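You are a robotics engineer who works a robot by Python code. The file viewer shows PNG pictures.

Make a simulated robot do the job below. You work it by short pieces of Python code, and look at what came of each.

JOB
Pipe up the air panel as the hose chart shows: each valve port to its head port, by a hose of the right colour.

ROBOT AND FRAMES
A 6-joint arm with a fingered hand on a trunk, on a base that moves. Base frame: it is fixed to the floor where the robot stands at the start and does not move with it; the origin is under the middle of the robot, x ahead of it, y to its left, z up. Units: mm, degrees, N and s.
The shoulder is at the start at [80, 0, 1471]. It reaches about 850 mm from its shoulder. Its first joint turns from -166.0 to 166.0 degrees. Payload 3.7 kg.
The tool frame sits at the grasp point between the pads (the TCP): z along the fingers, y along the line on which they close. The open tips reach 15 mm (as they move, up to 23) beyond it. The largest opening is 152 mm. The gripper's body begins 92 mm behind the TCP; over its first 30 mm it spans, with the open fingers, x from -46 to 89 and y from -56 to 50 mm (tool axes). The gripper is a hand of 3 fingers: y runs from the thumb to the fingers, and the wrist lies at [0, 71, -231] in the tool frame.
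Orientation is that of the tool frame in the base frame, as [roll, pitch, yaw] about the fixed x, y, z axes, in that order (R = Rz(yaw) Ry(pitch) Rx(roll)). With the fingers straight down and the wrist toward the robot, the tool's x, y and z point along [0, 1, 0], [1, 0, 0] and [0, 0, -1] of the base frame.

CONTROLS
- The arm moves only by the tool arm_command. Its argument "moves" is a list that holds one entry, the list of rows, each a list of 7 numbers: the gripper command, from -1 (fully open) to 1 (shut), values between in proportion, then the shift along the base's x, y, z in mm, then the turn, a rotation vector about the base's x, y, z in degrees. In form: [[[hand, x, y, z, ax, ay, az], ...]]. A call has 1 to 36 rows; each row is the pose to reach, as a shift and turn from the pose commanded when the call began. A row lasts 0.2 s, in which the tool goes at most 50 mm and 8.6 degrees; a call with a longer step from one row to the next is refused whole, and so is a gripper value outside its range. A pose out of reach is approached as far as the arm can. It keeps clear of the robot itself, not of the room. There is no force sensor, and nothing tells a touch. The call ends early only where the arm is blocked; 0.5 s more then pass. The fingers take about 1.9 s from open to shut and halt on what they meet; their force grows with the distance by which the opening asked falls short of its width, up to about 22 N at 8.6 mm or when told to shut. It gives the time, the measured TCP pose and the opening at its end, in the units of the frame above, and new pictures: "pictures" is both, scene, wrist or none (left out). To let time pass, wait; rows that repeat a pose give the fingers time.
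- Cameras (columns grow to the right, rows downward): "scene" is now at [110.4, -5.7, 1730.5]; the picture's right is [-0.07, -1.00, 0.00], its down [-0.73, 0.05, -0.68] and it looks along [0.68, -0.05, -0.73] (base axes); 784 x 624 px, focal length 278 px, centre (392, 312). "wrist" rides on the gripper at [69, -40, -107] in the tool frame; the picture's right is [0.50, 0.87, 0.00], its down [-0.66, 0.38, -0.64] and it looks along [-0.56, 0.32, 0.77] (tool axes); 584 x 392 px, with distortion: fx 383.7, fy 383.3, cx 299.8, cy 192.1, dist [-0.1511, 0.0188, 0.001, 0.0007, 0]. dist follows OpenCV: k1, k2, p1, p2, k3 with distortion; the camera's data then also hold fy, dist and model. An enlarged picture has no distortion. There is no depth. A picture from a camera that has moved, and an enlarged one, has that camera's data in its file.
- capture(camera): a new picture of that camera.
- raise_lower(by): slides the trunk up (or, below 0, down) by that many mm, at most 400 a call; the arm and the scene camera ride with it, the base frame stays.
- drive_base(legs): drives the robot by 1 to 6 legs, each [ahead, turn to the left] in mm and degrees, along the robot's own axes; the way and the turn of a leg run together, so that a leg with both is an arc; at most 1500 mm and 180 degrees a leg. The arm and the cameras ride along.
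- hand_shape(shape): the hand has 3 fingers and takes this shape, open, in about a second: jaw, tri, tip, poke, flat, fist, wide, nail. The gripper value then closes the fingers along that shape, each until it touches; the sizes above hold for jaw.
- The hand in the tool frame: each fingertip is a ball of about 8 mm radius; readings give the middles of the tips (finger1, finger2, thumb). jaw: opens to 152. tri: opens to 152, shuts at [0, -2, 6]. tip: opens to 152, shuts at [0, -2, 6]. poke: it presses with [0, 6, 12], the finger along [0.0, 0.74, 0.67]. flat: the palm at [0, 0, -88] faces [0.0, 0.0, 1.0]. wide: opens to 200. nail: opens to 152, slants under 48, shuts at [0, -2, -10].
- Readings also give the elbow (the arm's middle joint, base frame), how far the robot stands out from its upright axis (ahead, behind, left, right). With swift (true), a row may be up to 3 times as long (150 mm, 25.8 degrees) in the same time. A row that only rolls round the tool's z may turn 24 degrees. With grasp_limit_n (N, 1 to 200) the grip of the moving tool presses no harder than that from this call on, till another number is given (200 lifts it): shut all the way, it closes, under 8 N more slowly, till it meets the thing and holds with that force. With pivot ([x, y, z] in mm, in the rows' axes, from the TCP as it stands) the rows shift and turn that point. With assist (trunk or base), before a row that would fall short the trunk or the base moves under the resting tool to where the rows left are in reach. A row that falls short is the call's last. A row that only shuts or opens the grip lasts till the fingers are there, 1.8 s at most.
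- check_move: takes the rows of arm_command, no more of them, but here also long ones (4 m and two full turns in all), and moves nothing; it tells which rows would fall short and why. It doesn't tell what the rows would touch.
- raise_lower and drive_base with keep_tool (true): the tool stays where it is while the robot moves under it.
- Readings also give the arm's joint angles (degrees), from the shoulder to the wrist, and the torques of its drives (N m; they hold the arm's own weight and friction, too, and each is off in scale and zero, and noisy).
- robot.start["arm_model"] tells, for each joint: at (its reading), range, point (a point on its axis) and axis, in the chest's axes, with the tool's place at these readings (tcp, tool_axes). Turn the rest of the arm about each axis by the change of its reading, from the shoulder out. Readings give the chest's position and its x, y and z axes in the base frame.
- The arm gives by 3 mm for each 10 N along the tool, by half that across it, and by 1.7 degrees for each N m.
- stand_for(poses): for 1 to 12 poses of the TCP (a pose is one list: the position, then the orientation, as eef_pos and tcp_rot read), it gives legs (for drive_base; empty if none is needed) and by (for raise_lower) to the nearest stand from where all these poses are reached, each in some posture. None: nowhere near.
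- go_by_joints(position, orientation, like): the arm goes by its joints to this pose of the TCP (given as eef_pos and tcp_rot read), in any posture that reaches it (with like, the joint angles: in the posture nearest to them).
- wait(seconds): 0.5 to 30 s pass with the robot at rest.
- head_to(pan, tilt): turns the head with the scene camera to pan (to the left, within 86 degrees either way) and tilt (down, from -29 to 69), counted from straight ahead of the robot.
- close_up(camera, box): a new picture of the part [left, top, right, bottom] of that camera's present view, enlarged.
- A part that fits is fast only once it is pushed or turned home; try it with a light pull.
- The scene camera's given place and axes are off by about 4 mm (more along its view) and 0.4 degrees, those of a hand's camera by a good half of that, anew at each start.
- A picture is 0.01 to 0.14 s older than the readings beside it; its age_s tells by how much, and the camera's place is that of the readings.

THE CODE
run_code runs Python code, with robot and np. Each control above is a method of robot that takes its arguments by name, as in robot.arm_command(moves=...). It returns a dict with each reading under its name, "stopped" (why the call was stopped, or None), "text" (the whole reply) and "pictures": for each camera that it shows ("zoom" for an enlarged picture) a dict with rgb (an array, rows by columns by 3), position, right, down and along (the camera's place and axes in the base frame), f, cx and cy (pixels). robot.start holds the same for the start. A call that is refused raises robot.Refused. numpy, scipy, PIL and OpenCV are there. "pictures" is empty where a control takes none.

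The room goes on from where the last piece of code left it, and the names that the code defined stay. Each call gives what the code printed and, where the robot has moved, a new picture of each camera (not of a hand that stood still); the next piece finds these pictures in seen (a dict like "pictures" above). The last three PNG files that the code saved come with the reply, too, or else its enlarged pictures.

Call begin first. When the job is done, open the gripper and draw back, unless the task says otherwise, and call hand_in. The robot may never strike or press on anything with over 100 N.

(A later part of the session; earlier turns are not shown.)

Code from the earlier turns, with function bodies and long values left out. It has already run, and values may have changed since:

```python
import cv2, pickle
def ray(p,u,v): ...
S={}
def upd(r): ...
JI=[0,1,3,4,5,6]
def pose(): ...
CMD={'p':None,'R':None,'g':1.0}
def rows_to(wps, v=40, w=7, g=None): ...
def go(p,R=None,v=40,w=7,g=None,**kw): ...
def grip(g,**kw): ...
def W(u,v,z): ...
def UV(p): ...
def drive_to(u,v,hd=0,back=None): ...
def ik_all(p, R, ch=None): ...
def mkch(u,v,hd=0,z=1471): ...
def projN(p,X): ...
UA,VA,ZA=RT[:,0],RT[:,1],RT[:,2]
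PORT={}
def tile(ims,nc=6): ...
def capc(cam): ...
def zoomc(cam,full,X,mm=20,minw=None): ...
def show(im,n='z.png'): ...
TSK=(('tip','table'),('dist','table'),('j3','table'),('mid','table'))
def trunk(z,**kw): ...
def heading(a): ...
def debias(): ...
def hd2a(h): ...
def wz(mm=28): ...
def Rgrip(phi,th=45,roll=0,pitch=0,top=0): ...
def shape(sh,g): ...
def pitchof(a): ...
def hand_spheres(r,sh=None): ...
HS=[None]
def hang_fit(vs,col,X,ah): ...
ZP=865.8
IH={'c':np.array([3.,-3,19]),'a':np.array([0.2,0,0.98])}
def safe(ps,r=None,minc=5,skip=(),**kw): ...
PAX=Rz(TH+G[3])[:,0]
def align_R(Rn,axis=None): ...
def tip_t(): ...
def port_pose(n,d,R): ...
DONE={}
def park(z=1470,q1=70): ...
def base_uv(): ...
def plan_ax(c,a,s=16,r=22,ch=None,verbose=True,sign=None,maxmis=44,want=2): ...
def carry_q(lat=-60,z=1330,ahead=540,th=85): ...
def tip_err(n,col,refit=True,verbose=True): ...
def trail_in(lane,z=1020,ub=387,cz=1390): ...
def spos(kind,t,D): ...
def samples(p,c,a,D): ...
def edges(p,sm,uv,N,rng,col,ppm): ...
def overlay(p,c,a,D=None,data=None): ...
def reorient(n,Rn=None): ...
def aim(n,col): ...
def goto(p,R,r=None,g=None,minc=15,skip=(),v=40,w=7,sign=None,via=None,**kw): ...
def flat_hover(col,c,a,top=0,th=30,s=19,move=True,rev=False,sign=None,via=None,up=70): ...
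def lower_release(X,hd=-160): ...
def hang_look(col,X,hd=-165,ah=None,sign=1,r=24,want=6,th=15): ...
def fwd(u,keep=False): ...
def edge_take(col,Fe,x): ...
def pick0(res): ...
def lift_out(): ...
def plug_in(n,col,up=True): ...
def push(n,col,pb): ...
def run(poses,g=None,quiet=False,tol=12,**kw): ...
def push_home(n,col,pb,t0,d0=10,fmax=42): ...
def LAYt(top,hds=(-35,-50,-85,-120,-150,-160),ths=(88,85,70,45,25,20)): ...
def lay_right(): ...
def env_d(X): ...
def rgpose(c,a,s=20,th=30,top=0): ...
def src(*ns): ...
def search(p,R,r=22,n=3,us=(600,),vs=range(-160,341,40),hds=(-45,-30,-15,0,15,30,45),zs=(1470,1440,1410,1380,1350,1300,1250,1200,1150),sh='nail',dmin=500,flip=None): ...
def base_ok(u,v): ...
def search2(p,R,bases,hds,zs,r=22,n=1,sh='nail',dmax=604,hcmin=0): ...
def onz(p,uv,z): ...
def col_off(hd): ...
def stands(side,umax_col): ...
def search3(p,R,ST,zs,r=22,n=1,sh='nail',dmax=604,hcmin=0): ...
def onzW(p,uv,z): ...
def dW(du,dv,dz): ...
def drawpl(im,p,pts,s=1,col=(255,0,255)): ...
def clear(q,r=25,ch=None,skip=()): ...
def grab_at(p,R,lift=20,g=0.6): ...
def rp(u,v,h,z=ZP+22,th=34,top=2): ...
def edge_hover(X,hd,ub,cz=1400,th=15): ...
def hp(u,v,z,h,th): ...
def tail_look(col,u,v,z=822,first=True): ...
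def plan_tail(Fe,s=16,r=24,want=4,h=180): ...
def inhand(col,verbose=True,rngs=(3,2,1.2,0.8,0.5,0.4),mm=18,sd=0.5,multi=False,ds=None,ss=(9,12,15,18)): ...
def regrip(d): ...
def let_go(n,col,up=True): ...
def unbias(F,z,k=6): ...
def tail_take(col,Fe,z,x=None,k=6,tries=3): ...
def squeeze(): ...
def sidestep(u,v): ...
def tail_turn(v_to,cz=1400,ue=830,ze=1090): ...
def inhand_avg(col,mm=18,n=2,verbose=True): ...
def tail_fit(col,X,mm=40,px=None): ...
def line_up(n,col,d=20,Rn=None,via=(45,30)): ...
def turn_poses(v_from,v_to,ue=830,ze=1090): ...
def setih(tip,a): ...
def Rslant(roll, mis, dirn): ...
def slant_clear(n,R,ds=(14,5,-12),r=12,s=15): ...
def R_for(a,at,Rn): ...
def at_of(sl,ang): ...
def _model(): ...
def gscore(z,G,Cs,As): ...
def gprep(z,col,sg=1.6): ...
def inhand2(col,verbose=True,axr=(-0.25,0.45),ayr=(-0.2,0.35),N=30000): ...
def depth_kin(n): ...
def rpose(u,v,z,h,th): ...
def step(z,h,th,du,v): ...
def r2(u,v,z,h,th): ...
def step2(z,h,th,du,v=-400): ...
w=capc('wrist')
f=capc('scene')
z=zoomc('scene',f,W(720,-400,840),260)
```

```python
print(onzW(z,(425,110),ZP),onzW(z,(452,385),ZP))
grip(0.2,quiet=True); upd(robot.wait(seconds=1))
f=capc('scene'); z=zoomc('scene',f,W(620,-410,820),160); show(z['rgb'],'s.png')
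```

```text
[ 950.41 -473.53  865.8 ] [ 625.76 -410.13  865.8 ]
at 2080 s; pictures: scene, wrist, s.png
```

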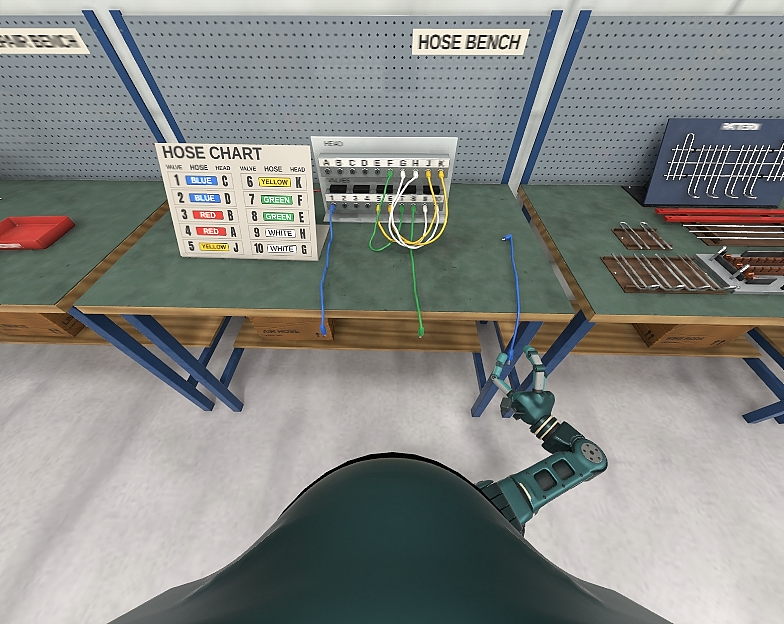

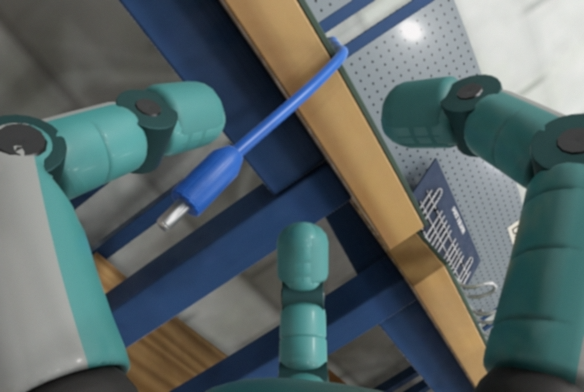

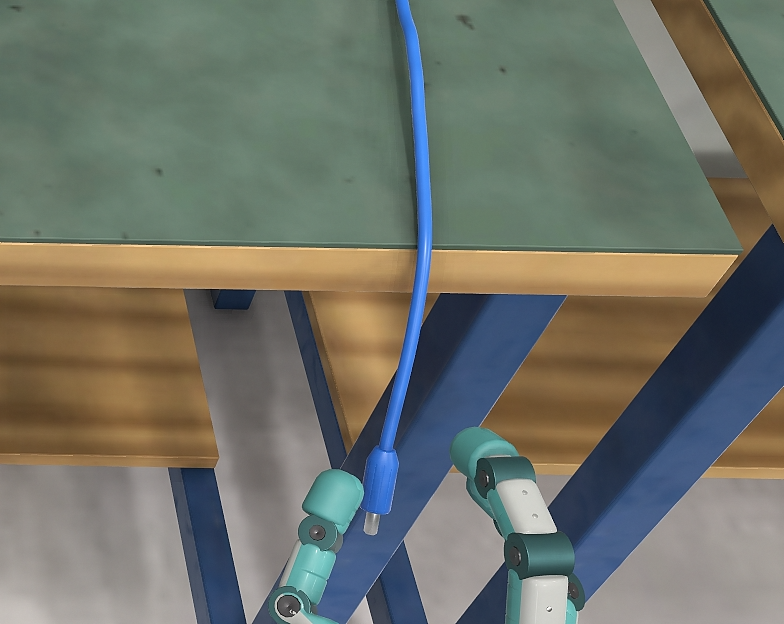

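```python
zw=capc('wrist'); X0=W(555,-398,780)
safe(rows_to([(CMD['p']-UA*55+[0,0,8],Rgrip(4,104))],v=8,w=4),r=30,quiet=True)
upd(robot.wait(seconds=1))
f=capc('scene'); z=zoomc('scene',f,W(570,-400,790),90); w=capc('wrist')
zw=zoomc('wrist',w,X0,60)
print(projN(z,[X0]),projN(zw,[X0]) if zw else None)
show(z['rgb'],'s.png'); 
if zw: show(zw['rgb'],'w.png')
```

```text
[[393.32 355.87]] [[316.59 209.74]]
at 2083 s; pictures: scene, wrist, s.png, w.png
```

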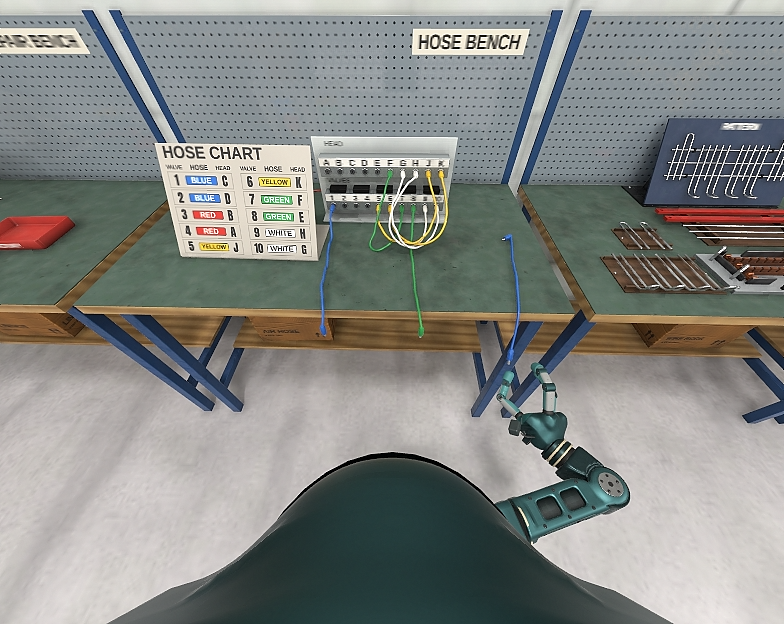

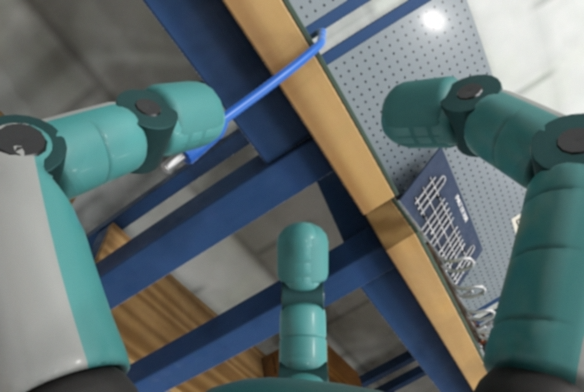

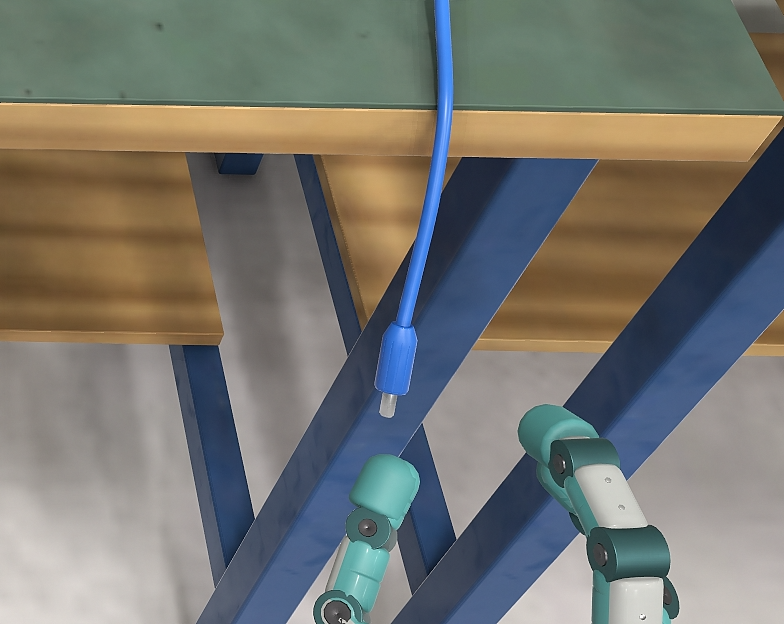

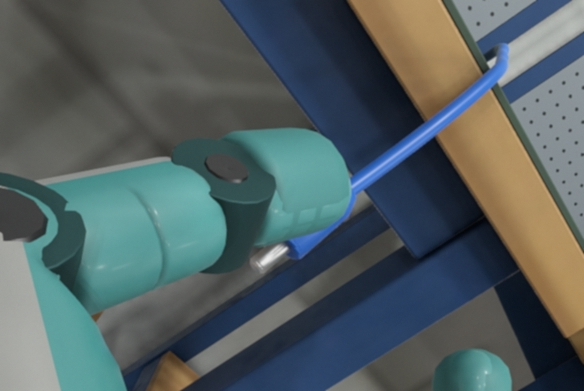

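```python
safe(rows_to([(CMD['p']-[0,0,28]+VA*10,CMD['R'])],v=10,w=4),r=30,quiet=True); debias()
f=capc('scene'); zs=zoomc('scene',f,X0,45); w=capc('wrist'); zw=zoomc('wrist',w,X0,45)
Fb=hang_fit([zs,zw],'b',X0,hd2a(180)-[0,0,1.7])
show(tile([cv2.resize(overlay(zs,Fb['c'],Fb['a']),(584,465)),cv2.resize(overlay(zw,Fb['c'],Fb['a']),(584,465))],2))
```

```text
Traceback (most recent call last):
  File "code272", line 4, in <module>
    show(tile([cv2.resize(overlay(zs,Fb['c'],Fb['a']),(584,465)),cv2.resize(overlay(zw,Fb['c'],Fb['a']),(584,465))],2))
                                     ~~^^^^^
TypeError: 'NoneType' object is not subscriptable
at 2084 s; pictures: scene, wrist, 2818_zoom.png, 2820_zoom.png
```

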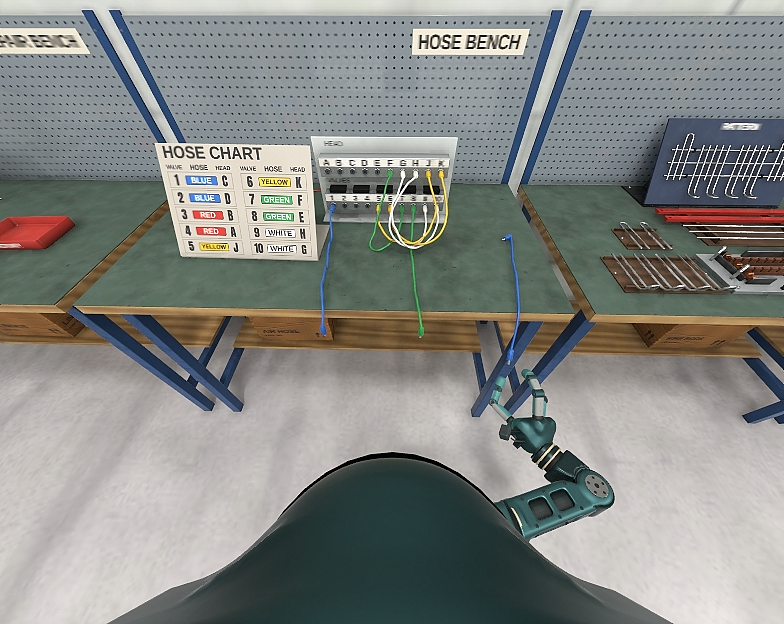

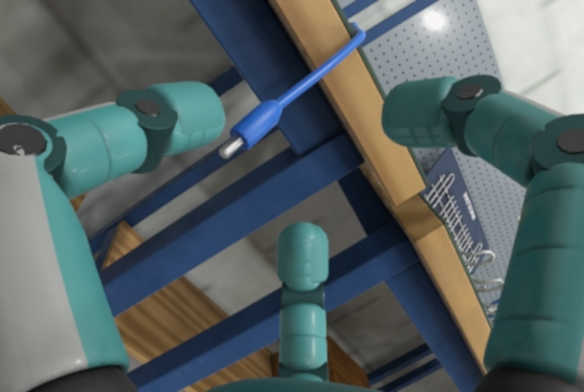

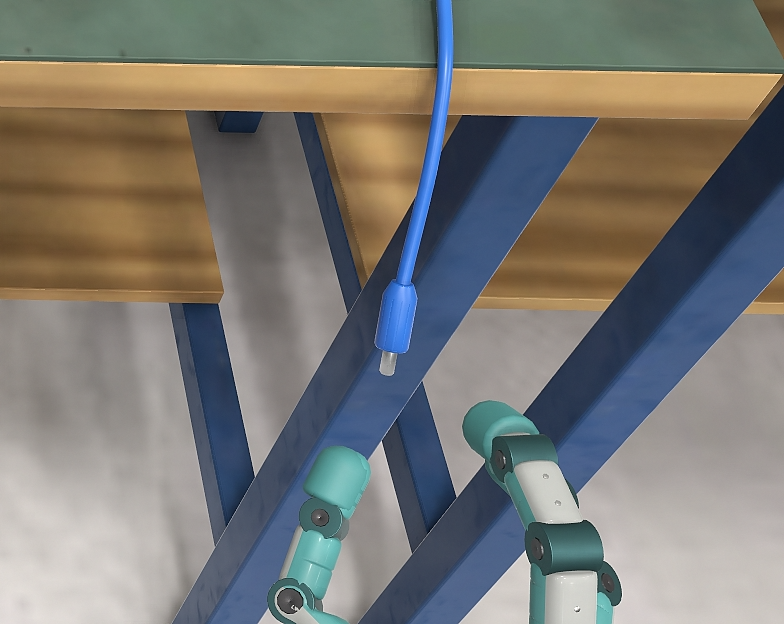

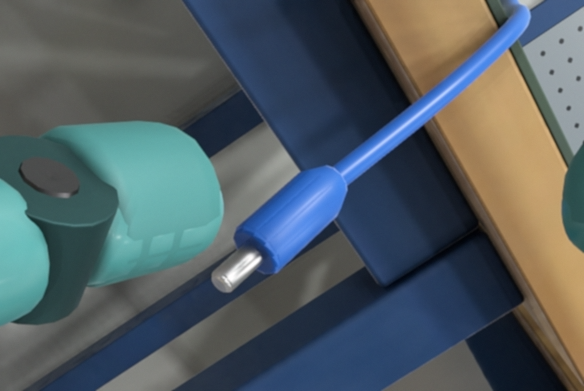

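```python
def tri2(pl):
    A=np.zeros((3,3)); b=np.zeros(3)
    for p,uv in pl:
        o,d=ray(p,*uv); d=d/np.linalg.norm(d); M=np.eye(3)-np.outer(d,d); A+=M; b+=M@o
    X=np.linalg.solve(A,b); return X,[np.round(projN(p,[X])[0]-uv,1) for p,uv in pl]
tp,r1=tri2([(zs,(387,372)),(zw,(222,281))]); jn,r2_=tri2([(zs,(404,283)),(zw,(338,176))]); ff,r3=tri2([(zs,(391,347)),(zw,(256,253))])
a=(tp-jn)/np.linalg.norm(tp-jn); print(UV(tp),UV(jn),UV(ff),r1,r2_,r3,np.linalg.norm(tp-jn),heading(a),pitchof(a))
Fb=dict(c=ff,a=a)
print(base_uv())
for ub in(300,340,378):
    ch=mkch(ub,-102+(ub-62)*np.tan(np.radians(1.4)),1.4,1400); print(ub); plan_ax(Fb['c'],Fb['a'],s=16,r=24,ch=ch,want=6,sign=1)
```

```text
[ 539.33 -397.85  757.7 ] [ 563.67 -400.36  791.25] [ 546.75 -399.01  766.29] [array([-1.5, -0.1]), array([2.1, 1.7])] [array([-1.8, -0.2]), array([2.2, 2. ])] [array([-0.8, -0.1]), array([1. , 0.9])] 41.52030703316903 174.1297632743152 -53.88851583405088
(array([  62.5 , -101.79]), 1.4000000000000057)
300
cost,dh,el,mis,off,clear [31.9, 25, 75, 23, 0, 9.2] [ 54.   1.  88.  -5. -54. 165.]
cost,dh,el,mis,off,clear [33.9, 20, 80, 27, 0, 17.7] [ 57.   0.  89.  -1. -53. 168.]
cost,dh,el,mis,off,clear [34.4, 30, 75, 24, 0, 8.4] [ 55.   0.  88.  -1. -54. 158.]
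340
cost,dh,el,mis,off,clear [29.5, 20, 75, 23, 0, 8.7] [ 60.  -2.  91.  -4. -54. 164.]
cost,dh,el,mis,off,clear [31.8, 15, 80, 27, 0, 17.9] [ 63.  -3.  92.  -1. -53. 166.]
cost,dh,el,mis,off,clear [31.9, 25, 75, 23, 0, 9.2] [ 61.  -3.  92.  -0. -54. 157.]
378
cost,dh,el,mis,off,clear [27.2, 15, 75, 22, 0, 8.5] [ 66.  -5.  93.  -3. -54. 163.]
cost,dh,el,mis,off,clear [29.5, 20, 75, 23, 0, 8.7] [ 67.  -5.  94.   1. -54. 155.]
cost,dh,el,mis,off,clear [29.8, 10, 80, 26, 0, 18.1] [ 69.  -5.  94.   0. -53. 165.]
at 2084 s; pictures: none, as the robot has not moved
```

```python
go(CMD['p']-UA*15,CMD['R'],v=10,quiet=True)
trunk(1400); shape('tri',0.0); debias()
X=Fb['c']-Fb['a']*12
edge_hover(X,-168,370)
print(base_uv(),UV(pose()[0]))
Fe,z,res=hang_look('b',X,hd=-168,ah=Fb['a']); show(overlay(z,Fe['c'],Fe['a']))
```

```text
[ 69.24   8.3    0.   116.66   0.71 -90.38 155.74]
(172.8, 'tip', 'table')
base uv [366.11 -99.14] hd 1.4 stop None chest z 1399.1 out [268.0, 268.0, 304.0, 462.0]
(array([366.11, -99.14]), 1.4000000000000057) [ 554.06 -456.79  955.2 ]
92 [11, 6, 20, 33, 16, 0] plug [ 546.87 -399.4   768.32] heading 174.2 pitch -51.7
87 [11, 8, 17, 30, 14, 1] plug [ 546.76 -398.28  766.64] heading 173.4 pitch -51.7
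cost,dh,el,mis,off,clear [29.6, 15, 75, 24, 0, 8.1] [ 63.  -4.  93.  -6. -55. 167.]
cost,dh,el,mis,off,clear [32.0, 20, 75, 25, 0, 8.3] [ 64.  -5.  94.  -2. -55. 160.]
cost,dh,el,mis,off,clear [33.2, 15, 75, 24, 3, 10.6] [ 63.  -4.  94.  -6. -55. 167.]
at 2103 s; pictures: scene, wrist, z.png
```

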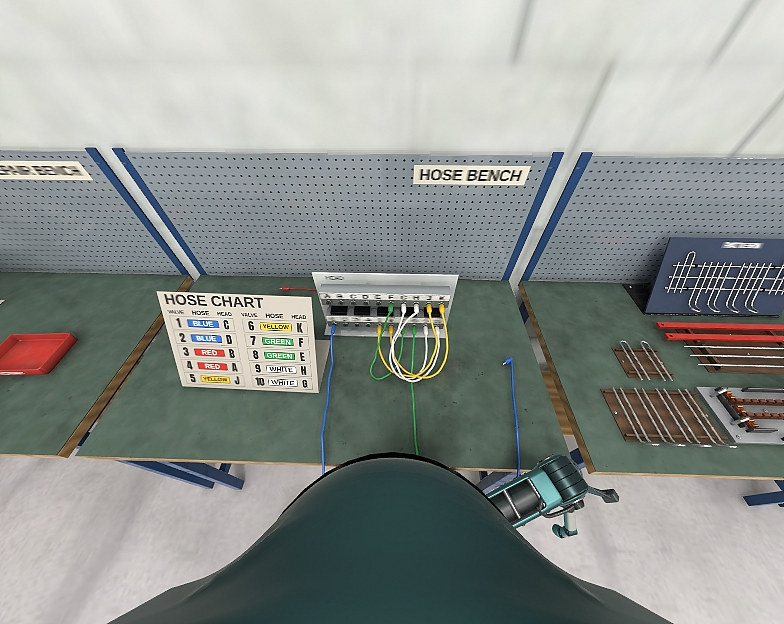

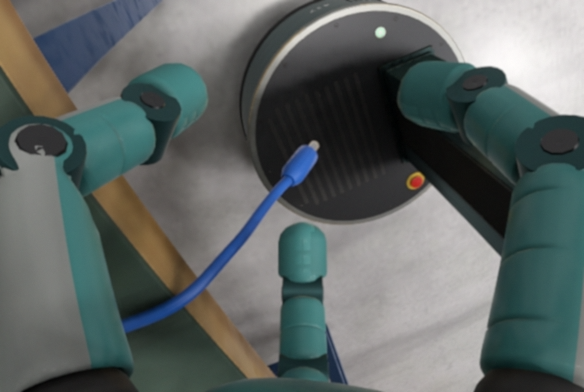

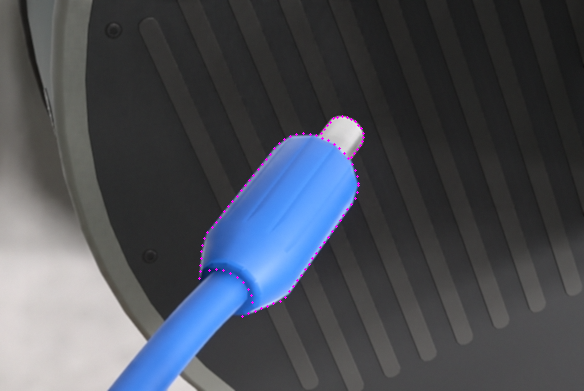

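```python
edge_take('b',Fe,res[0])
```

```text
85 [12, 5, 18, 29, 14, 0] plug [ 547.4  -399.5   763.84] heading 174.3 pitch -51.1
F [-0.72  1.82  1.6 ]
85 [12, 6, 11, 32, 16, 1] plug [ 548.25 -397.34  765.08] heading 174.3 pitch -51.4
residual (tool) [-0.38 -1.1  -0.91]
[[11.4, 6.0, 5.4], [-11.1, 6.3, 6.4], [0.1, -14.3, 6.9]] 9.5
[[11.4, 6.0, 5.4], [-11.3, 5.8, 6.5], [-0.1, -11.9, 5.4]] 10.9
[[10.1, 6.2, 4.6], [-11.3, 5.8, 6.5], [0.3, -11.2, 4.5]] 11.1
in hand tip [ 1.6   4.35 30.97] a [0.106, 0.188, 0.977] s 14.4 w 11.1 cc [-0.5   0.71] 33 [6, 1, 0, 7, 11, 0]
at 2112 s; pictures: scene, wrist, z.png
```

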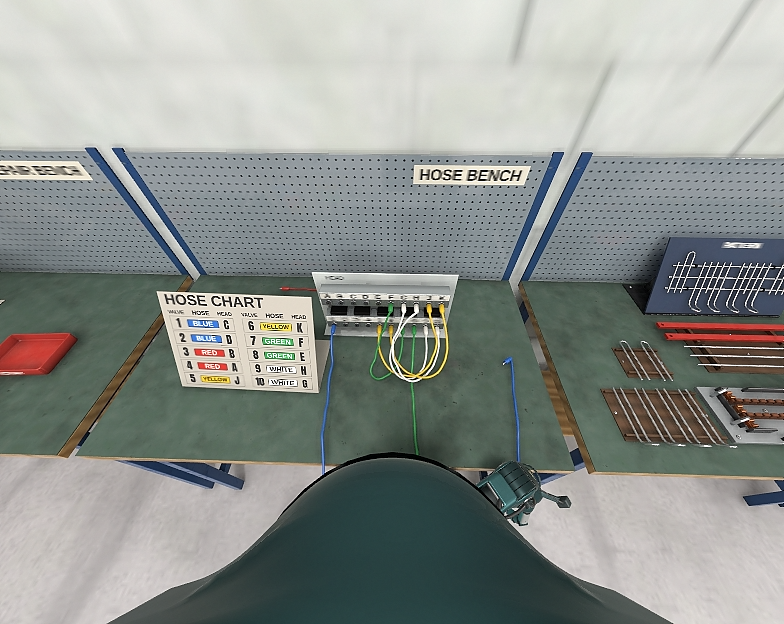

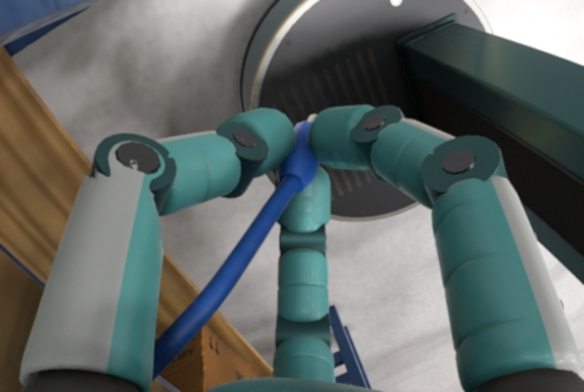

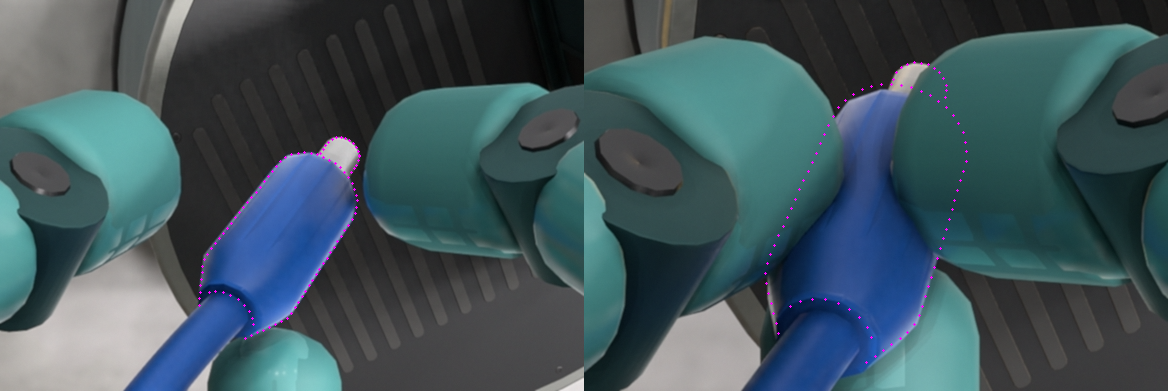

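```python
lift_out()
zt=inhand2('b'); show(overlay(zt,IH['c'],IH['a'])); print(base_uv(),UV(pose()[0])); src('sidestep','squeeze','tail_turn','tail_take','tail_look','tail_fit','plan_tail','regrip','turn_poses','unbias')
```

```text
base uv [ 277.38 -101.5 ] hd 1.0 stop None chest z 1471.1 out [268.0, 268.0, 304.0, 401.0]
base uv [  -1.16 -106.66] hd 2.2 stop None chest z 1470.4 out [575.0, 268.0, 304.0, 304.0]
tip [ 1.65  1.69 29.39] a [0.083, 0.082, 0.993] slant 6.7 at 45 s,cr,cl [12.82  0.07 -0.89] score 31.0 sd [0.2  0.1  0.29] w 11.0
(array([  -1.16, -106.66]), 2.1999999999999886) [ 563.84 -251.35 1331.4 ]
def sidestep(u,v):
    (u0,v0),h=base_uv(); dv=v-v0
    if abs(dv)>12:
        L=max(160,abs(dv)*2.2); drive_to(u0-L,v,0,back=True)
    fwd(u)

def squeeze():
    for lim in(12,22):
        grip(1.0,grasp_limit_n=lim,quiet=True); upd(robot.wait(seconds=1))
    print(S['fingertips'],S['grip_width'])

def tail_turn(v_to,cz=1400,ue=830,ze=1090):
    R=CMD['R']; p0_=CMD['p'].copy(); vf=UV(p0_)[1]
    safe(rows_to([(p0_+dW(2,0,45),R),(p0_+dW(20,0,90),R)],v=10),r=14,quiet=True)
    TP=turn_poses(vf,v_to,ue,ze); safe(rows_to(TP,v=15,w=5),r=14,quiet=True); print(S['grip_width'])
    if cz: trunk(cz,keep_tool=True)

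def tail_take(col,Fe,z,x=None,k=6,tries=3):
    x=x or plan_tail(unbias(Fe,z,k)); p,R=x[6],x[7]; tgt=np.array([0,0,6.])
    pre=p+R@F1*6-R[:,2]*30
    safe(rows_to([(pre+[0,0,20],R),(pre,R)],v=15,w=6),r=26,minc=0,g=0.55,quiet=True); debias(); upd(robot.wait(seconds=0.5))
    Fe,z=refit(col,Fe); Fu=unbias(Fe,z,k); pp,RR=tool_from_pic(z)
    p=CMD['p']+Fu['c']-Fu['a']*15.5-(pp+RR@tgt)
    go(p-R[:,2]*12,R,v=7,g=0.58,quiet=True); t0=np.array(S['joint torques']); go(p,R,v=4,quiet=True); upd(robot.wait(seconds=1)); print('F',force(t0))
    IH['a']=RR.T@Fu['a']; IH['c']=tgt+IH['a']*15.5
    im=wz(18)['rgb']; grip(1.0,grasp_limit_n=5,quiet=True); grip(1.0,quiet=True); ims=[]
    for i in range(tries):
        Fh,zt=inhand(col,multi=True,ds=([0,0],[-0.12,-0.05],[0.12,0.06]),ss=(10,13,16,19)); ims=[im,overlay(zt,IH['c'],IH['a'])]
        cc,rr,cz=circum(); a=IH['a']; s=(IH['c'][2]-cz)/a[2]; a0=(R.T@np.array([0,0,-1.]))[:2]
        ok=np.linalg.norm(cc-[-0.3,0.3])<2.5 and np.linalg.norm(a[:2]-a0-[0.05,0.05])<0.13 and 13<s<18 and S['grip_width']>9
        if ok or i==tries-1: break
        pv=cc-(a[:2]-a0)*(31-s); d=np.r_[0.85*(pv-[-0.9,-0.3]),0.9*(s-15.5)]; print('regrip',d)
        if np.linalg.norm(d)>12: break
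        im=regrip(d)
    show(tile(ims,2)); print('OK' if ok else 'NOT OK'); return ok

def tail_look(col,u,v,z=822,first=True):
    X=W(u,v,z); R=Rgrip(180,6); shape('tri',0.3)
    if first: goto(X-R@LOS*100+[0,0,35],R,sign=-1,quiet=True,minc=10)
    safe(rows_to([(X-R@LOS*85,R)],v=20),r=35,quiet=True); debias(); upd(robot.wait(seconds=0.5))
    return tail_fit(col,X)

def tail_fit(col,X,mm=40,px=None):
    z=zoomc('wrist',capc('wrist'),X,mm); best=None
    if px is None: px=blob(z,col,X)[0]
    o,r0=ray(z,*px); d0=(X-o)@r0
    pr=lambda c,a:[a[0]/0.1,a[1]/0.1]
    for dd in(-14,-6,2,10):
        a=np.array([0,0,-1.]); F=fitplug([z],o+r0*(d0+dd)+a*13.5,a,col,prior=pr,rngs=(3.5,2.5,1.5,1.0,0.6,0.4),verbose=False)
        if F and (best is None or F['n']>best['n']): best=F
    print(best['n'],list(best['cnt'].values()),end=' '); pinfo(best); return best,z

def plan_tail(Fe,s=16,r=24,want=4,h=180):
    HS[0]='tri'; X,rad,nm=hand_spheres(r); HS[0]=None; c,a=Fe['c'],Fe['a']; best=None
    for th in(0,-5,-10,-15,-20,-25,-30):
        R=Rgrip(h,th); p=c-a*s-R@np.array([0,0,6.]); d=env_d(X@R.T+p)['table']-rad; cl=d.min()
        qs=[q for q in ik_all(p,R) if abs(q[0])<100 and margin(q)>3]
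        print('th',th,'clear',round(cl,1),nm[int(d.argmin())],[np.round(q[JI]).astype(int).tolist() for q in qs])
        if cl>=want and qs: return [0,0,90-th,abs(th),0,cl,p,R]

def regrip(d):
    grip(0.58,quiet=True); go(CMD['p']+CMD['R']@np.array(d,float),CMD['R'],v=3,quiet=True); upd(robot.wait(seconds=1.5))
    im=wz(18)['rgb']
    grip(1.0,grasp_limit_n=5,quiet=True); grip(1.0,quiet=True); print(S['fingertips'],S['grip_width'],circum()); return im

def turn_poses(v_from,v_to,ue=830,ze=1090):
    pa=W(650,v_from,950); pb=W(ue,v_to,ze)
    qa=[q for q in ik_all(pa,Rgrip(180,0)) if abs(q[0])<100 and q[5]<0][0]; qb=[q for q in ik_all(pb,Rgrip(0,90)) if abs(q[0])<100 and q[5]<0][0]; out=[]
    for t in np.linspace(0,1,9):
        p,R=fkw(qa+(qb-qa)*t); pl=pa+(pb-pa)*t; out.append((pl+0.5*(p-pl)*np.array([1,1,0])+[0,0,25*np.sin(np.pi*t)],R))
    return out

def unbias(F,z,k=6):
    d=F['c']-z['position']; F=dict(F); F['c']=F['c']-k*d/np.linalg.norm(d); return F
at 2131 s; pictures: scene, wrist, z.png
```

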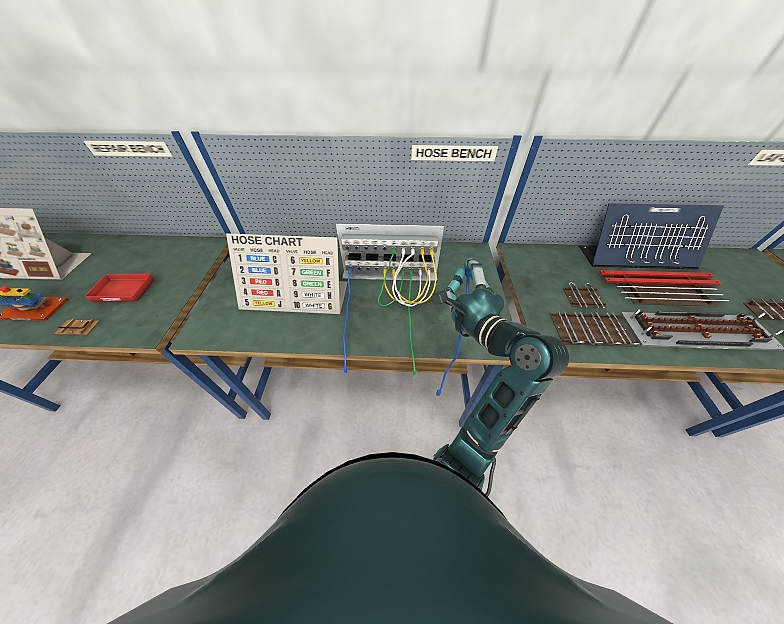

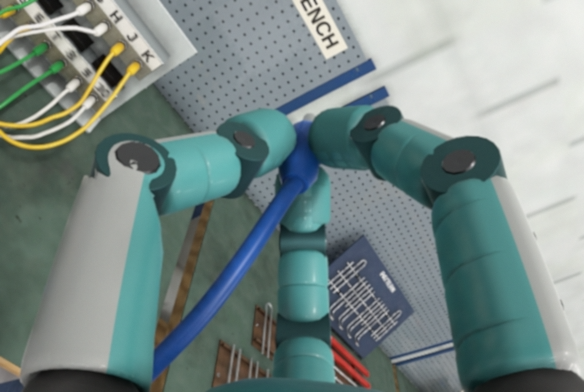

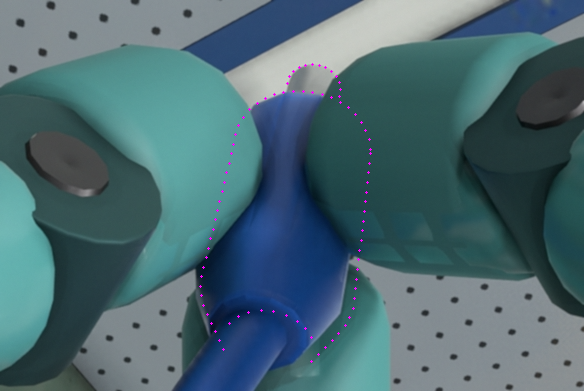

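```python
def pclear(n,R,ds=(30,14,5,-12),r=12):
    HS[0]='tri'; X,rad,nm=hand_spheres(r); HS[0]=None; best=(1e9,)
    for d in ds:
        p=port_pose(n,d,R)
        for k,dd in env_d(X@R.T+p).items():
            dd=dd-rad
            if k in('topman','botman','sol'): dd=np.where([m in('tip','dist') for m in nm],1e9,dd)
            i=dd.argmin()
            if dd[i]<best[0]: best=(round(float(dd[i]),1),nm[i],k,d)
    return best
for roll in(20,30,35,40,45,50,60,70):
    R=align_R(Rslant(roll,0,0)); print(roll,pclear('b2',R),pclear('b2',R,ds=(5,-12,-25),r=20),np.round(UV(-R[:,2]),2))
R=align_R(Rslant(45,0,0))
for vb in(60,90,120):
  for ub,cz in((382,1335),(382,1390),(400,1360)):
    ch=mkch(ub,vb,0,cz)
    print(vb,ub,cz,[[(np.round(q[JI]).astype(int).tolist(),clear(q,12,ch,skip=TSK)) for q in ik_all(port_pose('b2',d,R),R,ch) if q[5]<0 and abs(q[0])<100] for d in(70,-25)])
```

```text
20 (-13.4, 'cam', 'chart', -12) (-13.4, 'cam', 'chart', -12) [-0.99 -0.07  0.1 ]
30 (0.7, 'cam', 'chart', -12) (0.7, 'cam', 'chart', -12) [-0.99 -0.08  0.08]
35 (8.2, 'cam', 'chart', -12) (7.3, 'j2', 'table', 5) [-0.99 -0.09  0.08]
40 (12.6, 'j2', 'table', 30) (5.1, 'j2', 'table', 5) [-0.99 -0.09  0.07]
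45 (6.0, 'wrist', 'table', 30) (3.3, 'j2', 'table', -25) [-0.99 -0.1   0.06]
50 (-2.0, 'wrist', 'table', -12) (-2.0, 'wrist', 'table', -25) [-0.99 -0.1   0.05]
60 (-17.8, 'wrist', 'table', -12) (-17.8, 'wrist', 'table', -25) [-0.99 -0.11  0.03]
70 (-32.7, 'wrist', 'table', -12) (-32.7, 'wrist', 'table', -25) [-0.99 -0.12  0.01]
60 382 1335 [[([17, -5, 86, 102, -64, 0], (6.1, 'wrist', 'table'))], [([13, 11, 66, 106, -60, -5], (-3.9, 'tip', 'botman'))]]
60 382 1390 [[([17, -1, 69, 108, -67, -14], (6.1, 'wrist', 'table'))], [([13, 18, 42, 114, -66, -23], (-3.9, 'tip', 'botman'))]]
60 400 1360 [[([19, -6, 82, 105, -66, -5], (6.1, 'wrist', 'table'))], [([14, 10, 62, 108, -62, -10], (-3.9, 'tip', 'botman'))]]
90 382 1335 [[([24, -3, 84, 101, -70, 2], (6.1, 'wrist', 'table'))], [([18, 13, 64, 104, -65, -4], (-3.9, 'tip', 'botman'))]]
90 382 1390 [[([24, 1, 67, 105, -73, -12], (6.1, 'wrist', 'table'))], [([18, 20, 38, 112, -70, -23], (-3.9, 'tip', 'botman'))]]
90 400 1360 [[([25, -5, 80, 102, -72, -4], (6.1, 'wrist', 'table'))], [([18, 12, 60, 106, -67, -10], (-3.9, 'tip', 'botman'))]]
120 382 1335 [[([29, -1, 82, 100, -75, 2], (6.1, 'wrist', 'table'))], [([22, 15, 61, 103, -69, -4], (-3.9, 'tip', 'botman'))]]
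120 382 1390 [[([29, 3, 64, 103, -78, -11], (6.1, 'wrist', 'table'))], [([22, 24, 32, 110, -75, -24], (-3.9, 'tip', 'botman'))]]
120 400 1360 [[([31, -2, 77, 101, -78, -3], (6.1, 'wrist', 'table'))], [([23, 14, 57, 105, -72, -9], (-3.9, 'tip', 'botman'))]]
at 2131 s; pictures: none, as the robot has not moved
```

```python
drive_to(-10,80,0); upd(robot.wait(seconds=2)); print(base_uv(),UV(pose()[0]),S['grip_width'])
safe(rows_to([(W(base_uv()[0][0]+560,35,1330),Rgrip(0,88))],v=25,w=6),quiet=True); upd(robot.wait(seconds=2))
f=capc('scene'); show(zoomc('scene',f,W(600,40,950),330)['rgb'])
```

```text
[[0, -89.48998043867788], [-186.87151655409252, 0], [0, 87.28998043867784]]
base uv [-2.35 80.4 ] hd -0.4 stop None chest z 1470.0 out [575.0, 268.0, 304.0, 304.0]
(array([-2.35, 80.4 ]), -0.4000000000000057) [ 553.66  -89.53 1331.5 ] 11.1
at 2150 s; pictures: scene, wrist, z.png
```

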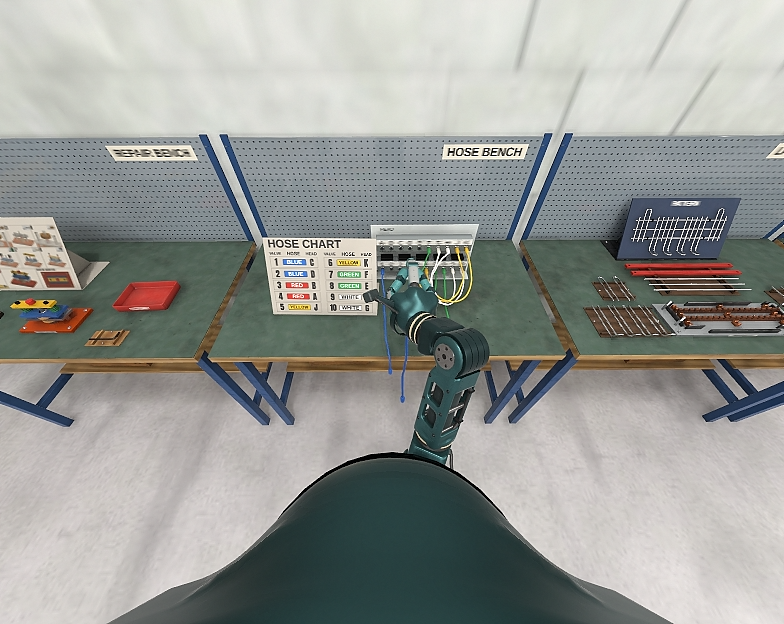

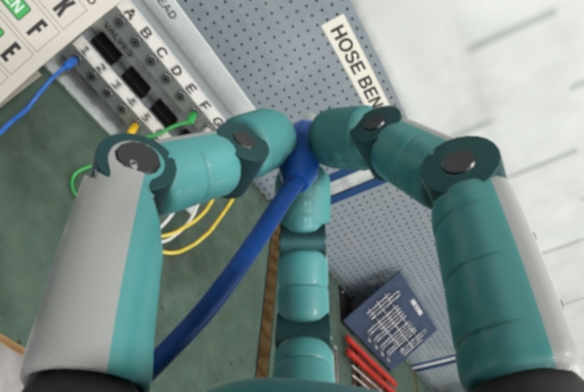

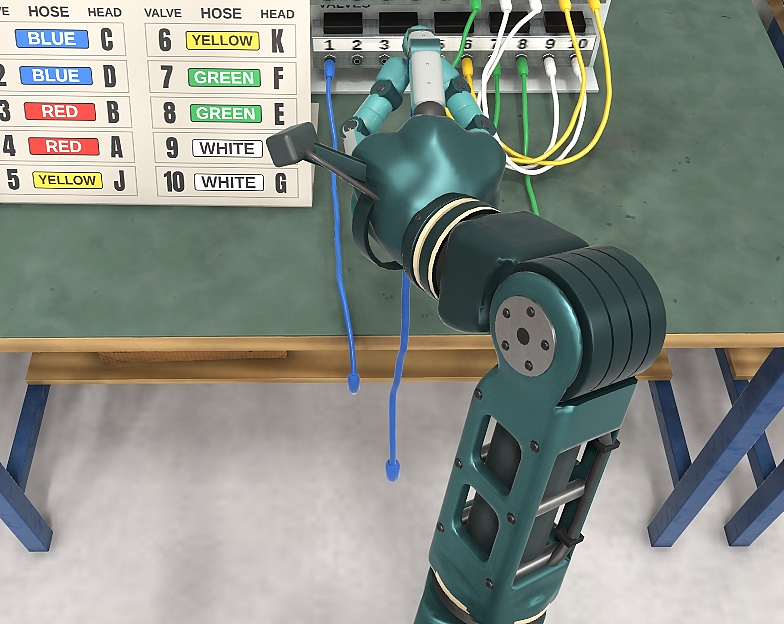

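```python
trail_in(15,z=1020,ub=330,cz=1390)
print(UV(pose()[0]),S['grip_width'])
zt=inhand2('b')
f=capc('scene'); show(tile([cv2.resize(zoomc('scene',f,W(800,40,900),260)['rgb'],(584,465)),cv2.resize(overlay(zt,IH['c'],IH['a']),(584,465))],2))
```

```text
base uv [327.07  73.14] hd -0.7 stop None chest z 1392.1 out [576.0, 268.0, 304.0, 304.0]
[ 886.32   13.52 1020.  ] 11.1
tip [ 1.56  1.37 30.25] a [0.078, 0.059, 0.995] slant 5.6 at 37 s,cr,cl [13.64 -0.06 -0.72] score 31.4 sd [0.17 0.08 0.26] w 11.1
at 2160 s; pictures: scene, wrist, z.png
```

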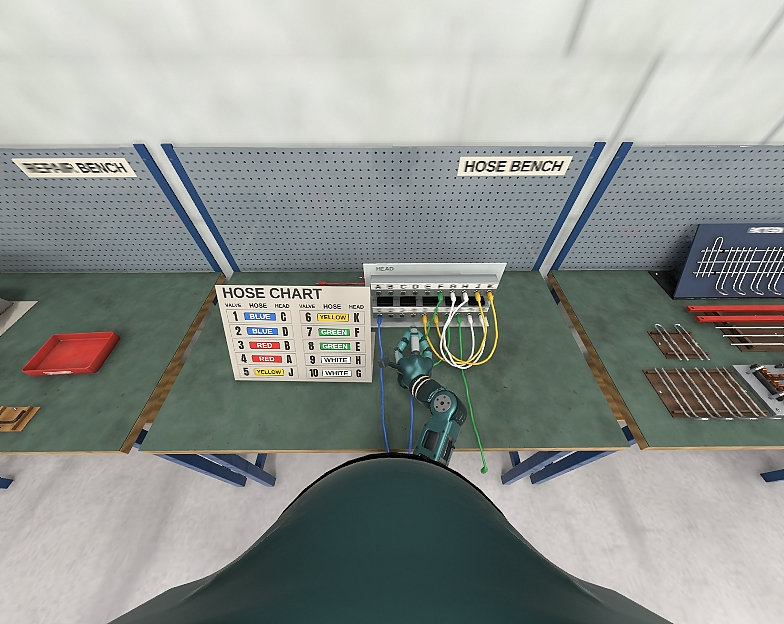

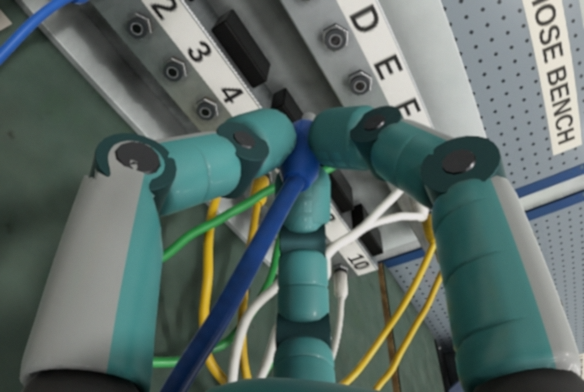

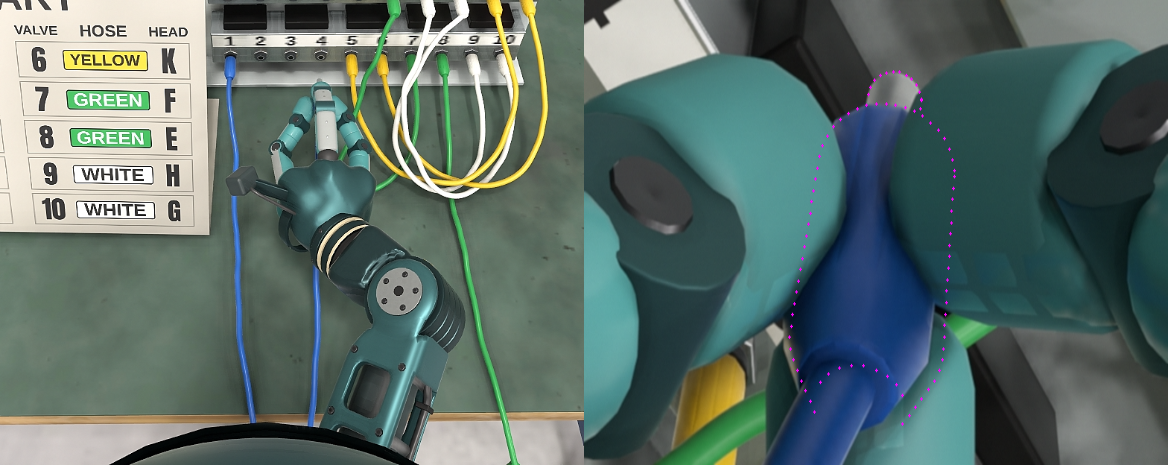

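```python
Rn=Rslant(40,0,0); Ri=align_R(Rn)
safe(rows_to([(W(880,30,1015),Ri)],v=12,w=5),r=12,quiet=True)
trunk(1345,keep_tool=True); fwd(385)
print(UV(pose()[0]))
safe(rows_to([(port_pose('b2',50,Ri)+dW(0,-12,35),Ri),(port_pose('b2',22,Ri),Ri)],v=12,w=5),r=12,minc=1,quiet=True); debias()
zt=inhand2('b'); e,_,ks=tip_err('b2','b',refit=False); print(pclear('b2',align_R(CMD['R'])))
show(overlay(zt,IH['c'],IH['a']))
```

```text
base uv [382.71  77.97] hd -0.6 stop None chest z 1344.2 out [570.0, 268.0, 304.0, 304.0]
[ 937.74   28.04 1016.  ]
tip [ 1.26  1.22 30.6 ] a [0.071, 0.058, 0.996] slant 5.2 at 39 s,cr,cl [13.98 -0.11 -0.91] score 32.5 sd [0.14 0.11 0.29] w 11.1
rings ['b2'] tip - port [-20.09  -0.37  -1.43] heading 0.1 pitch -0.3
(12.5, 'j2', 'table', -12)
at 2169 s; pictures: scene, wrist, z.png
```

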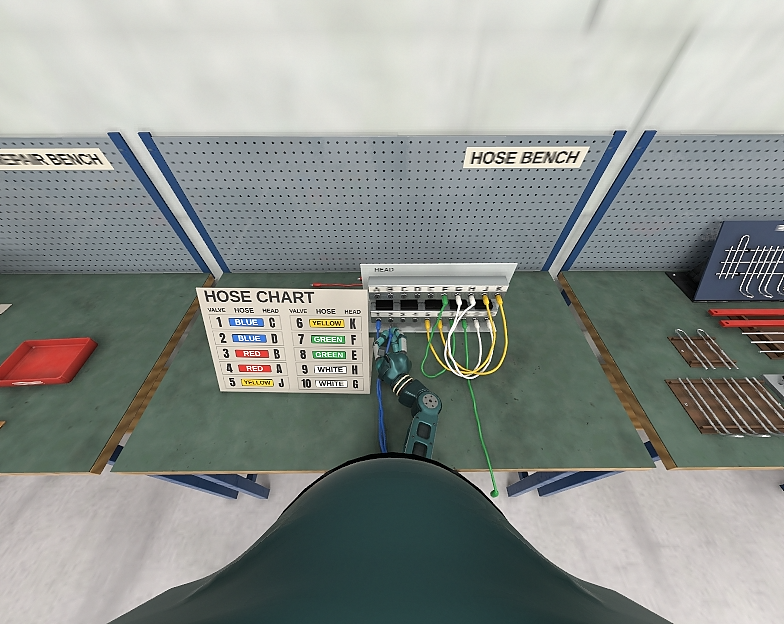

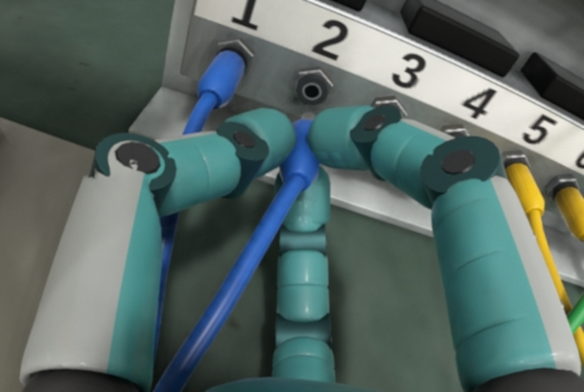

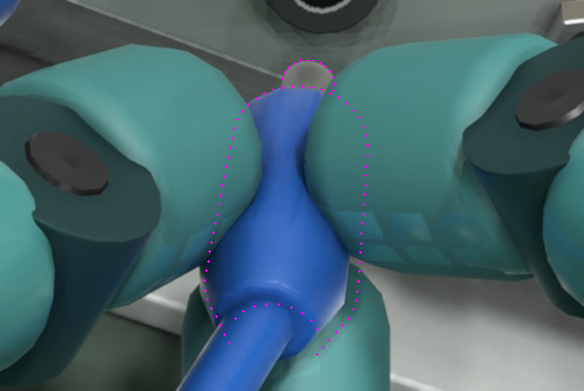

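```python
reorient('b2'); pb=aim('b2','b'); im0=wz(22)['rgb']
ok,im=push('b2','b',pb); print(ok, depth_kin('b2'))
show(tile([im0,im],2))
```

```text
rings ['b2'] tip - port [-9.61 -0.53  0.4 ] heading 0.2 pitch 0.1
rings ['b2'] tip - port [-10.6   -0.42  -0.32] heading 0.2 pitch 0.1
entry [(0, -1.1), (3, 0.1), (6, -4.8)] tip [2.09 0.51 0.74] F [-4.77 -0.09 -0.8 ]
push [(10, -7, None), (13, -10, 6.7), (16, -12, 8.6), (19, -13, 11.7), (22, -22, 12.1)]
pull F [ 5.17 -1.22 -0.92] tip [10.39  0.3   0.02]
True 11.340864496125908
at 2183 s; pictures: scene, wrist, z.png
```

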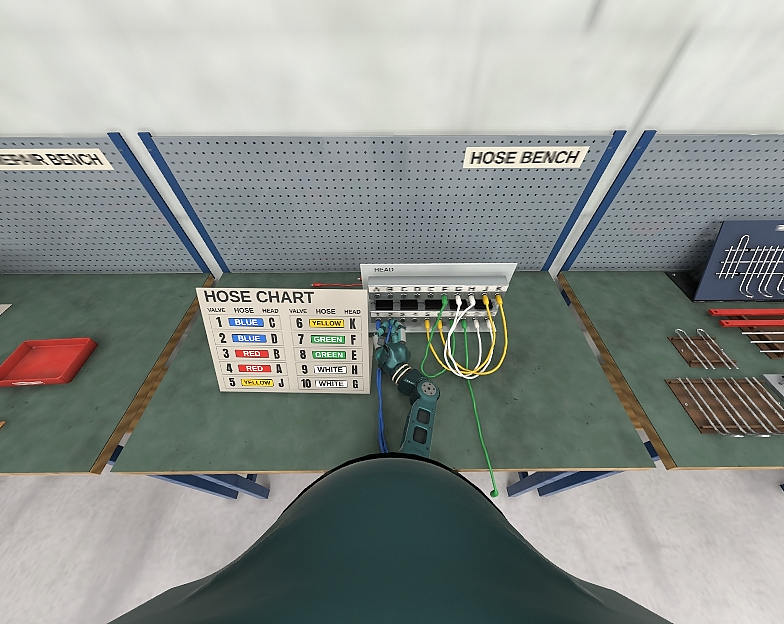

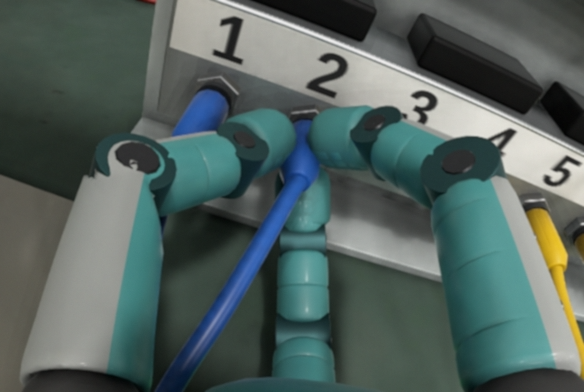

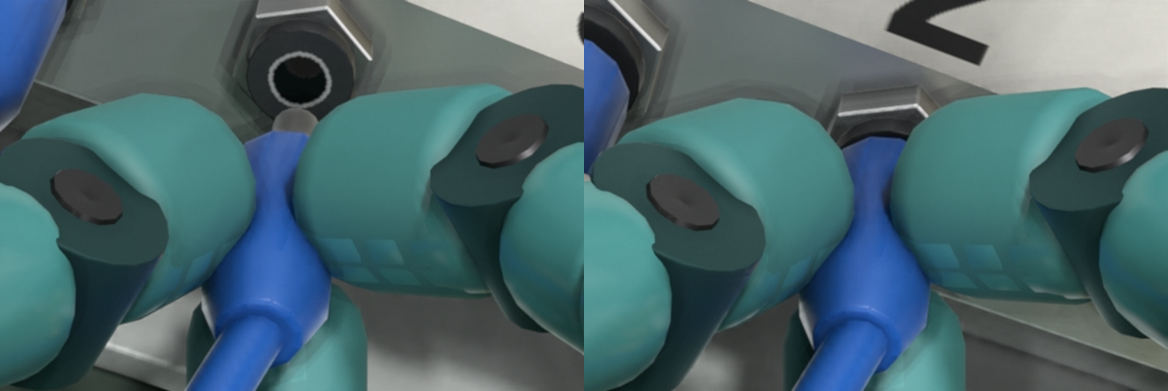

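```python
DONE['b2']='b'; grip(0.65,quiet=True)
go(CMD['p']+dW(-28,-1,3),CMD['R'],v=7,quiet=True); z=zoomc('wrist',capc('wrist'),PORT['b2']-PAX*12+VA*15,40)
safe(rows_to([(CMD['p']+dW(-65,-10,22),CMD['R']),(CMD['p']+dW(-100,-30,75),CMD['R']),(CMD['p']+dW(-100,-50,140),CMD['R'])],v=11),r=22,minc=1,quiet=True); debias()
show(overlay(z,PORT['b2'],PAX))
park(1478,60); fwd(250)
f=capc('scene'); show(zoomc('scene',f,W(800,0,880),300)['rgb'],'s.png')
```

```text
Traceback (most recent call last):
  File "code282", line 3, in <module>
    safe(rows_to([(CMD['p']+dW(-65,-10,22),CMD['R']),(CMD['p']+dW(-100,-30,75),CMD['R']),(CMD['p']+dW(-100,-50,140),CMD['R'])],v=11),r=22,minc=1,quiet=True); debias()
    ~~~~^^^^^^^^^^^^^^^^^^^^^^^^^^^^^^^^^^^^^^^^^^^^^^^^^^^^^^^^^^^^^^^^^^^^^^^^^^^^^^^^^^^^^^^^^^^^^^^^^^^^^^^^^^^^^^^^^^^^^^^^^^^^^^^^^^^^^^^^^^^^^^^^^^^^
  File "code61", line 4, in safe
    if ck['err']>1 or ck['clear'][0]<minc or ck['jump']>25: raise RuntimeError(str(ck))
                                                            ^^^^^^^^^^^^^^^^^^^^^^^^^^^
RuntimeError: {'q': [34, -9, 121, 89, -78, 31], 'margin': 26.0, 'err': 0.0, 'clear': (0.9, 'j2', 'chart'), 'jump': 2.6}
at 2186 s; pictures: scene, wrist, 2939_zoom.png
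```

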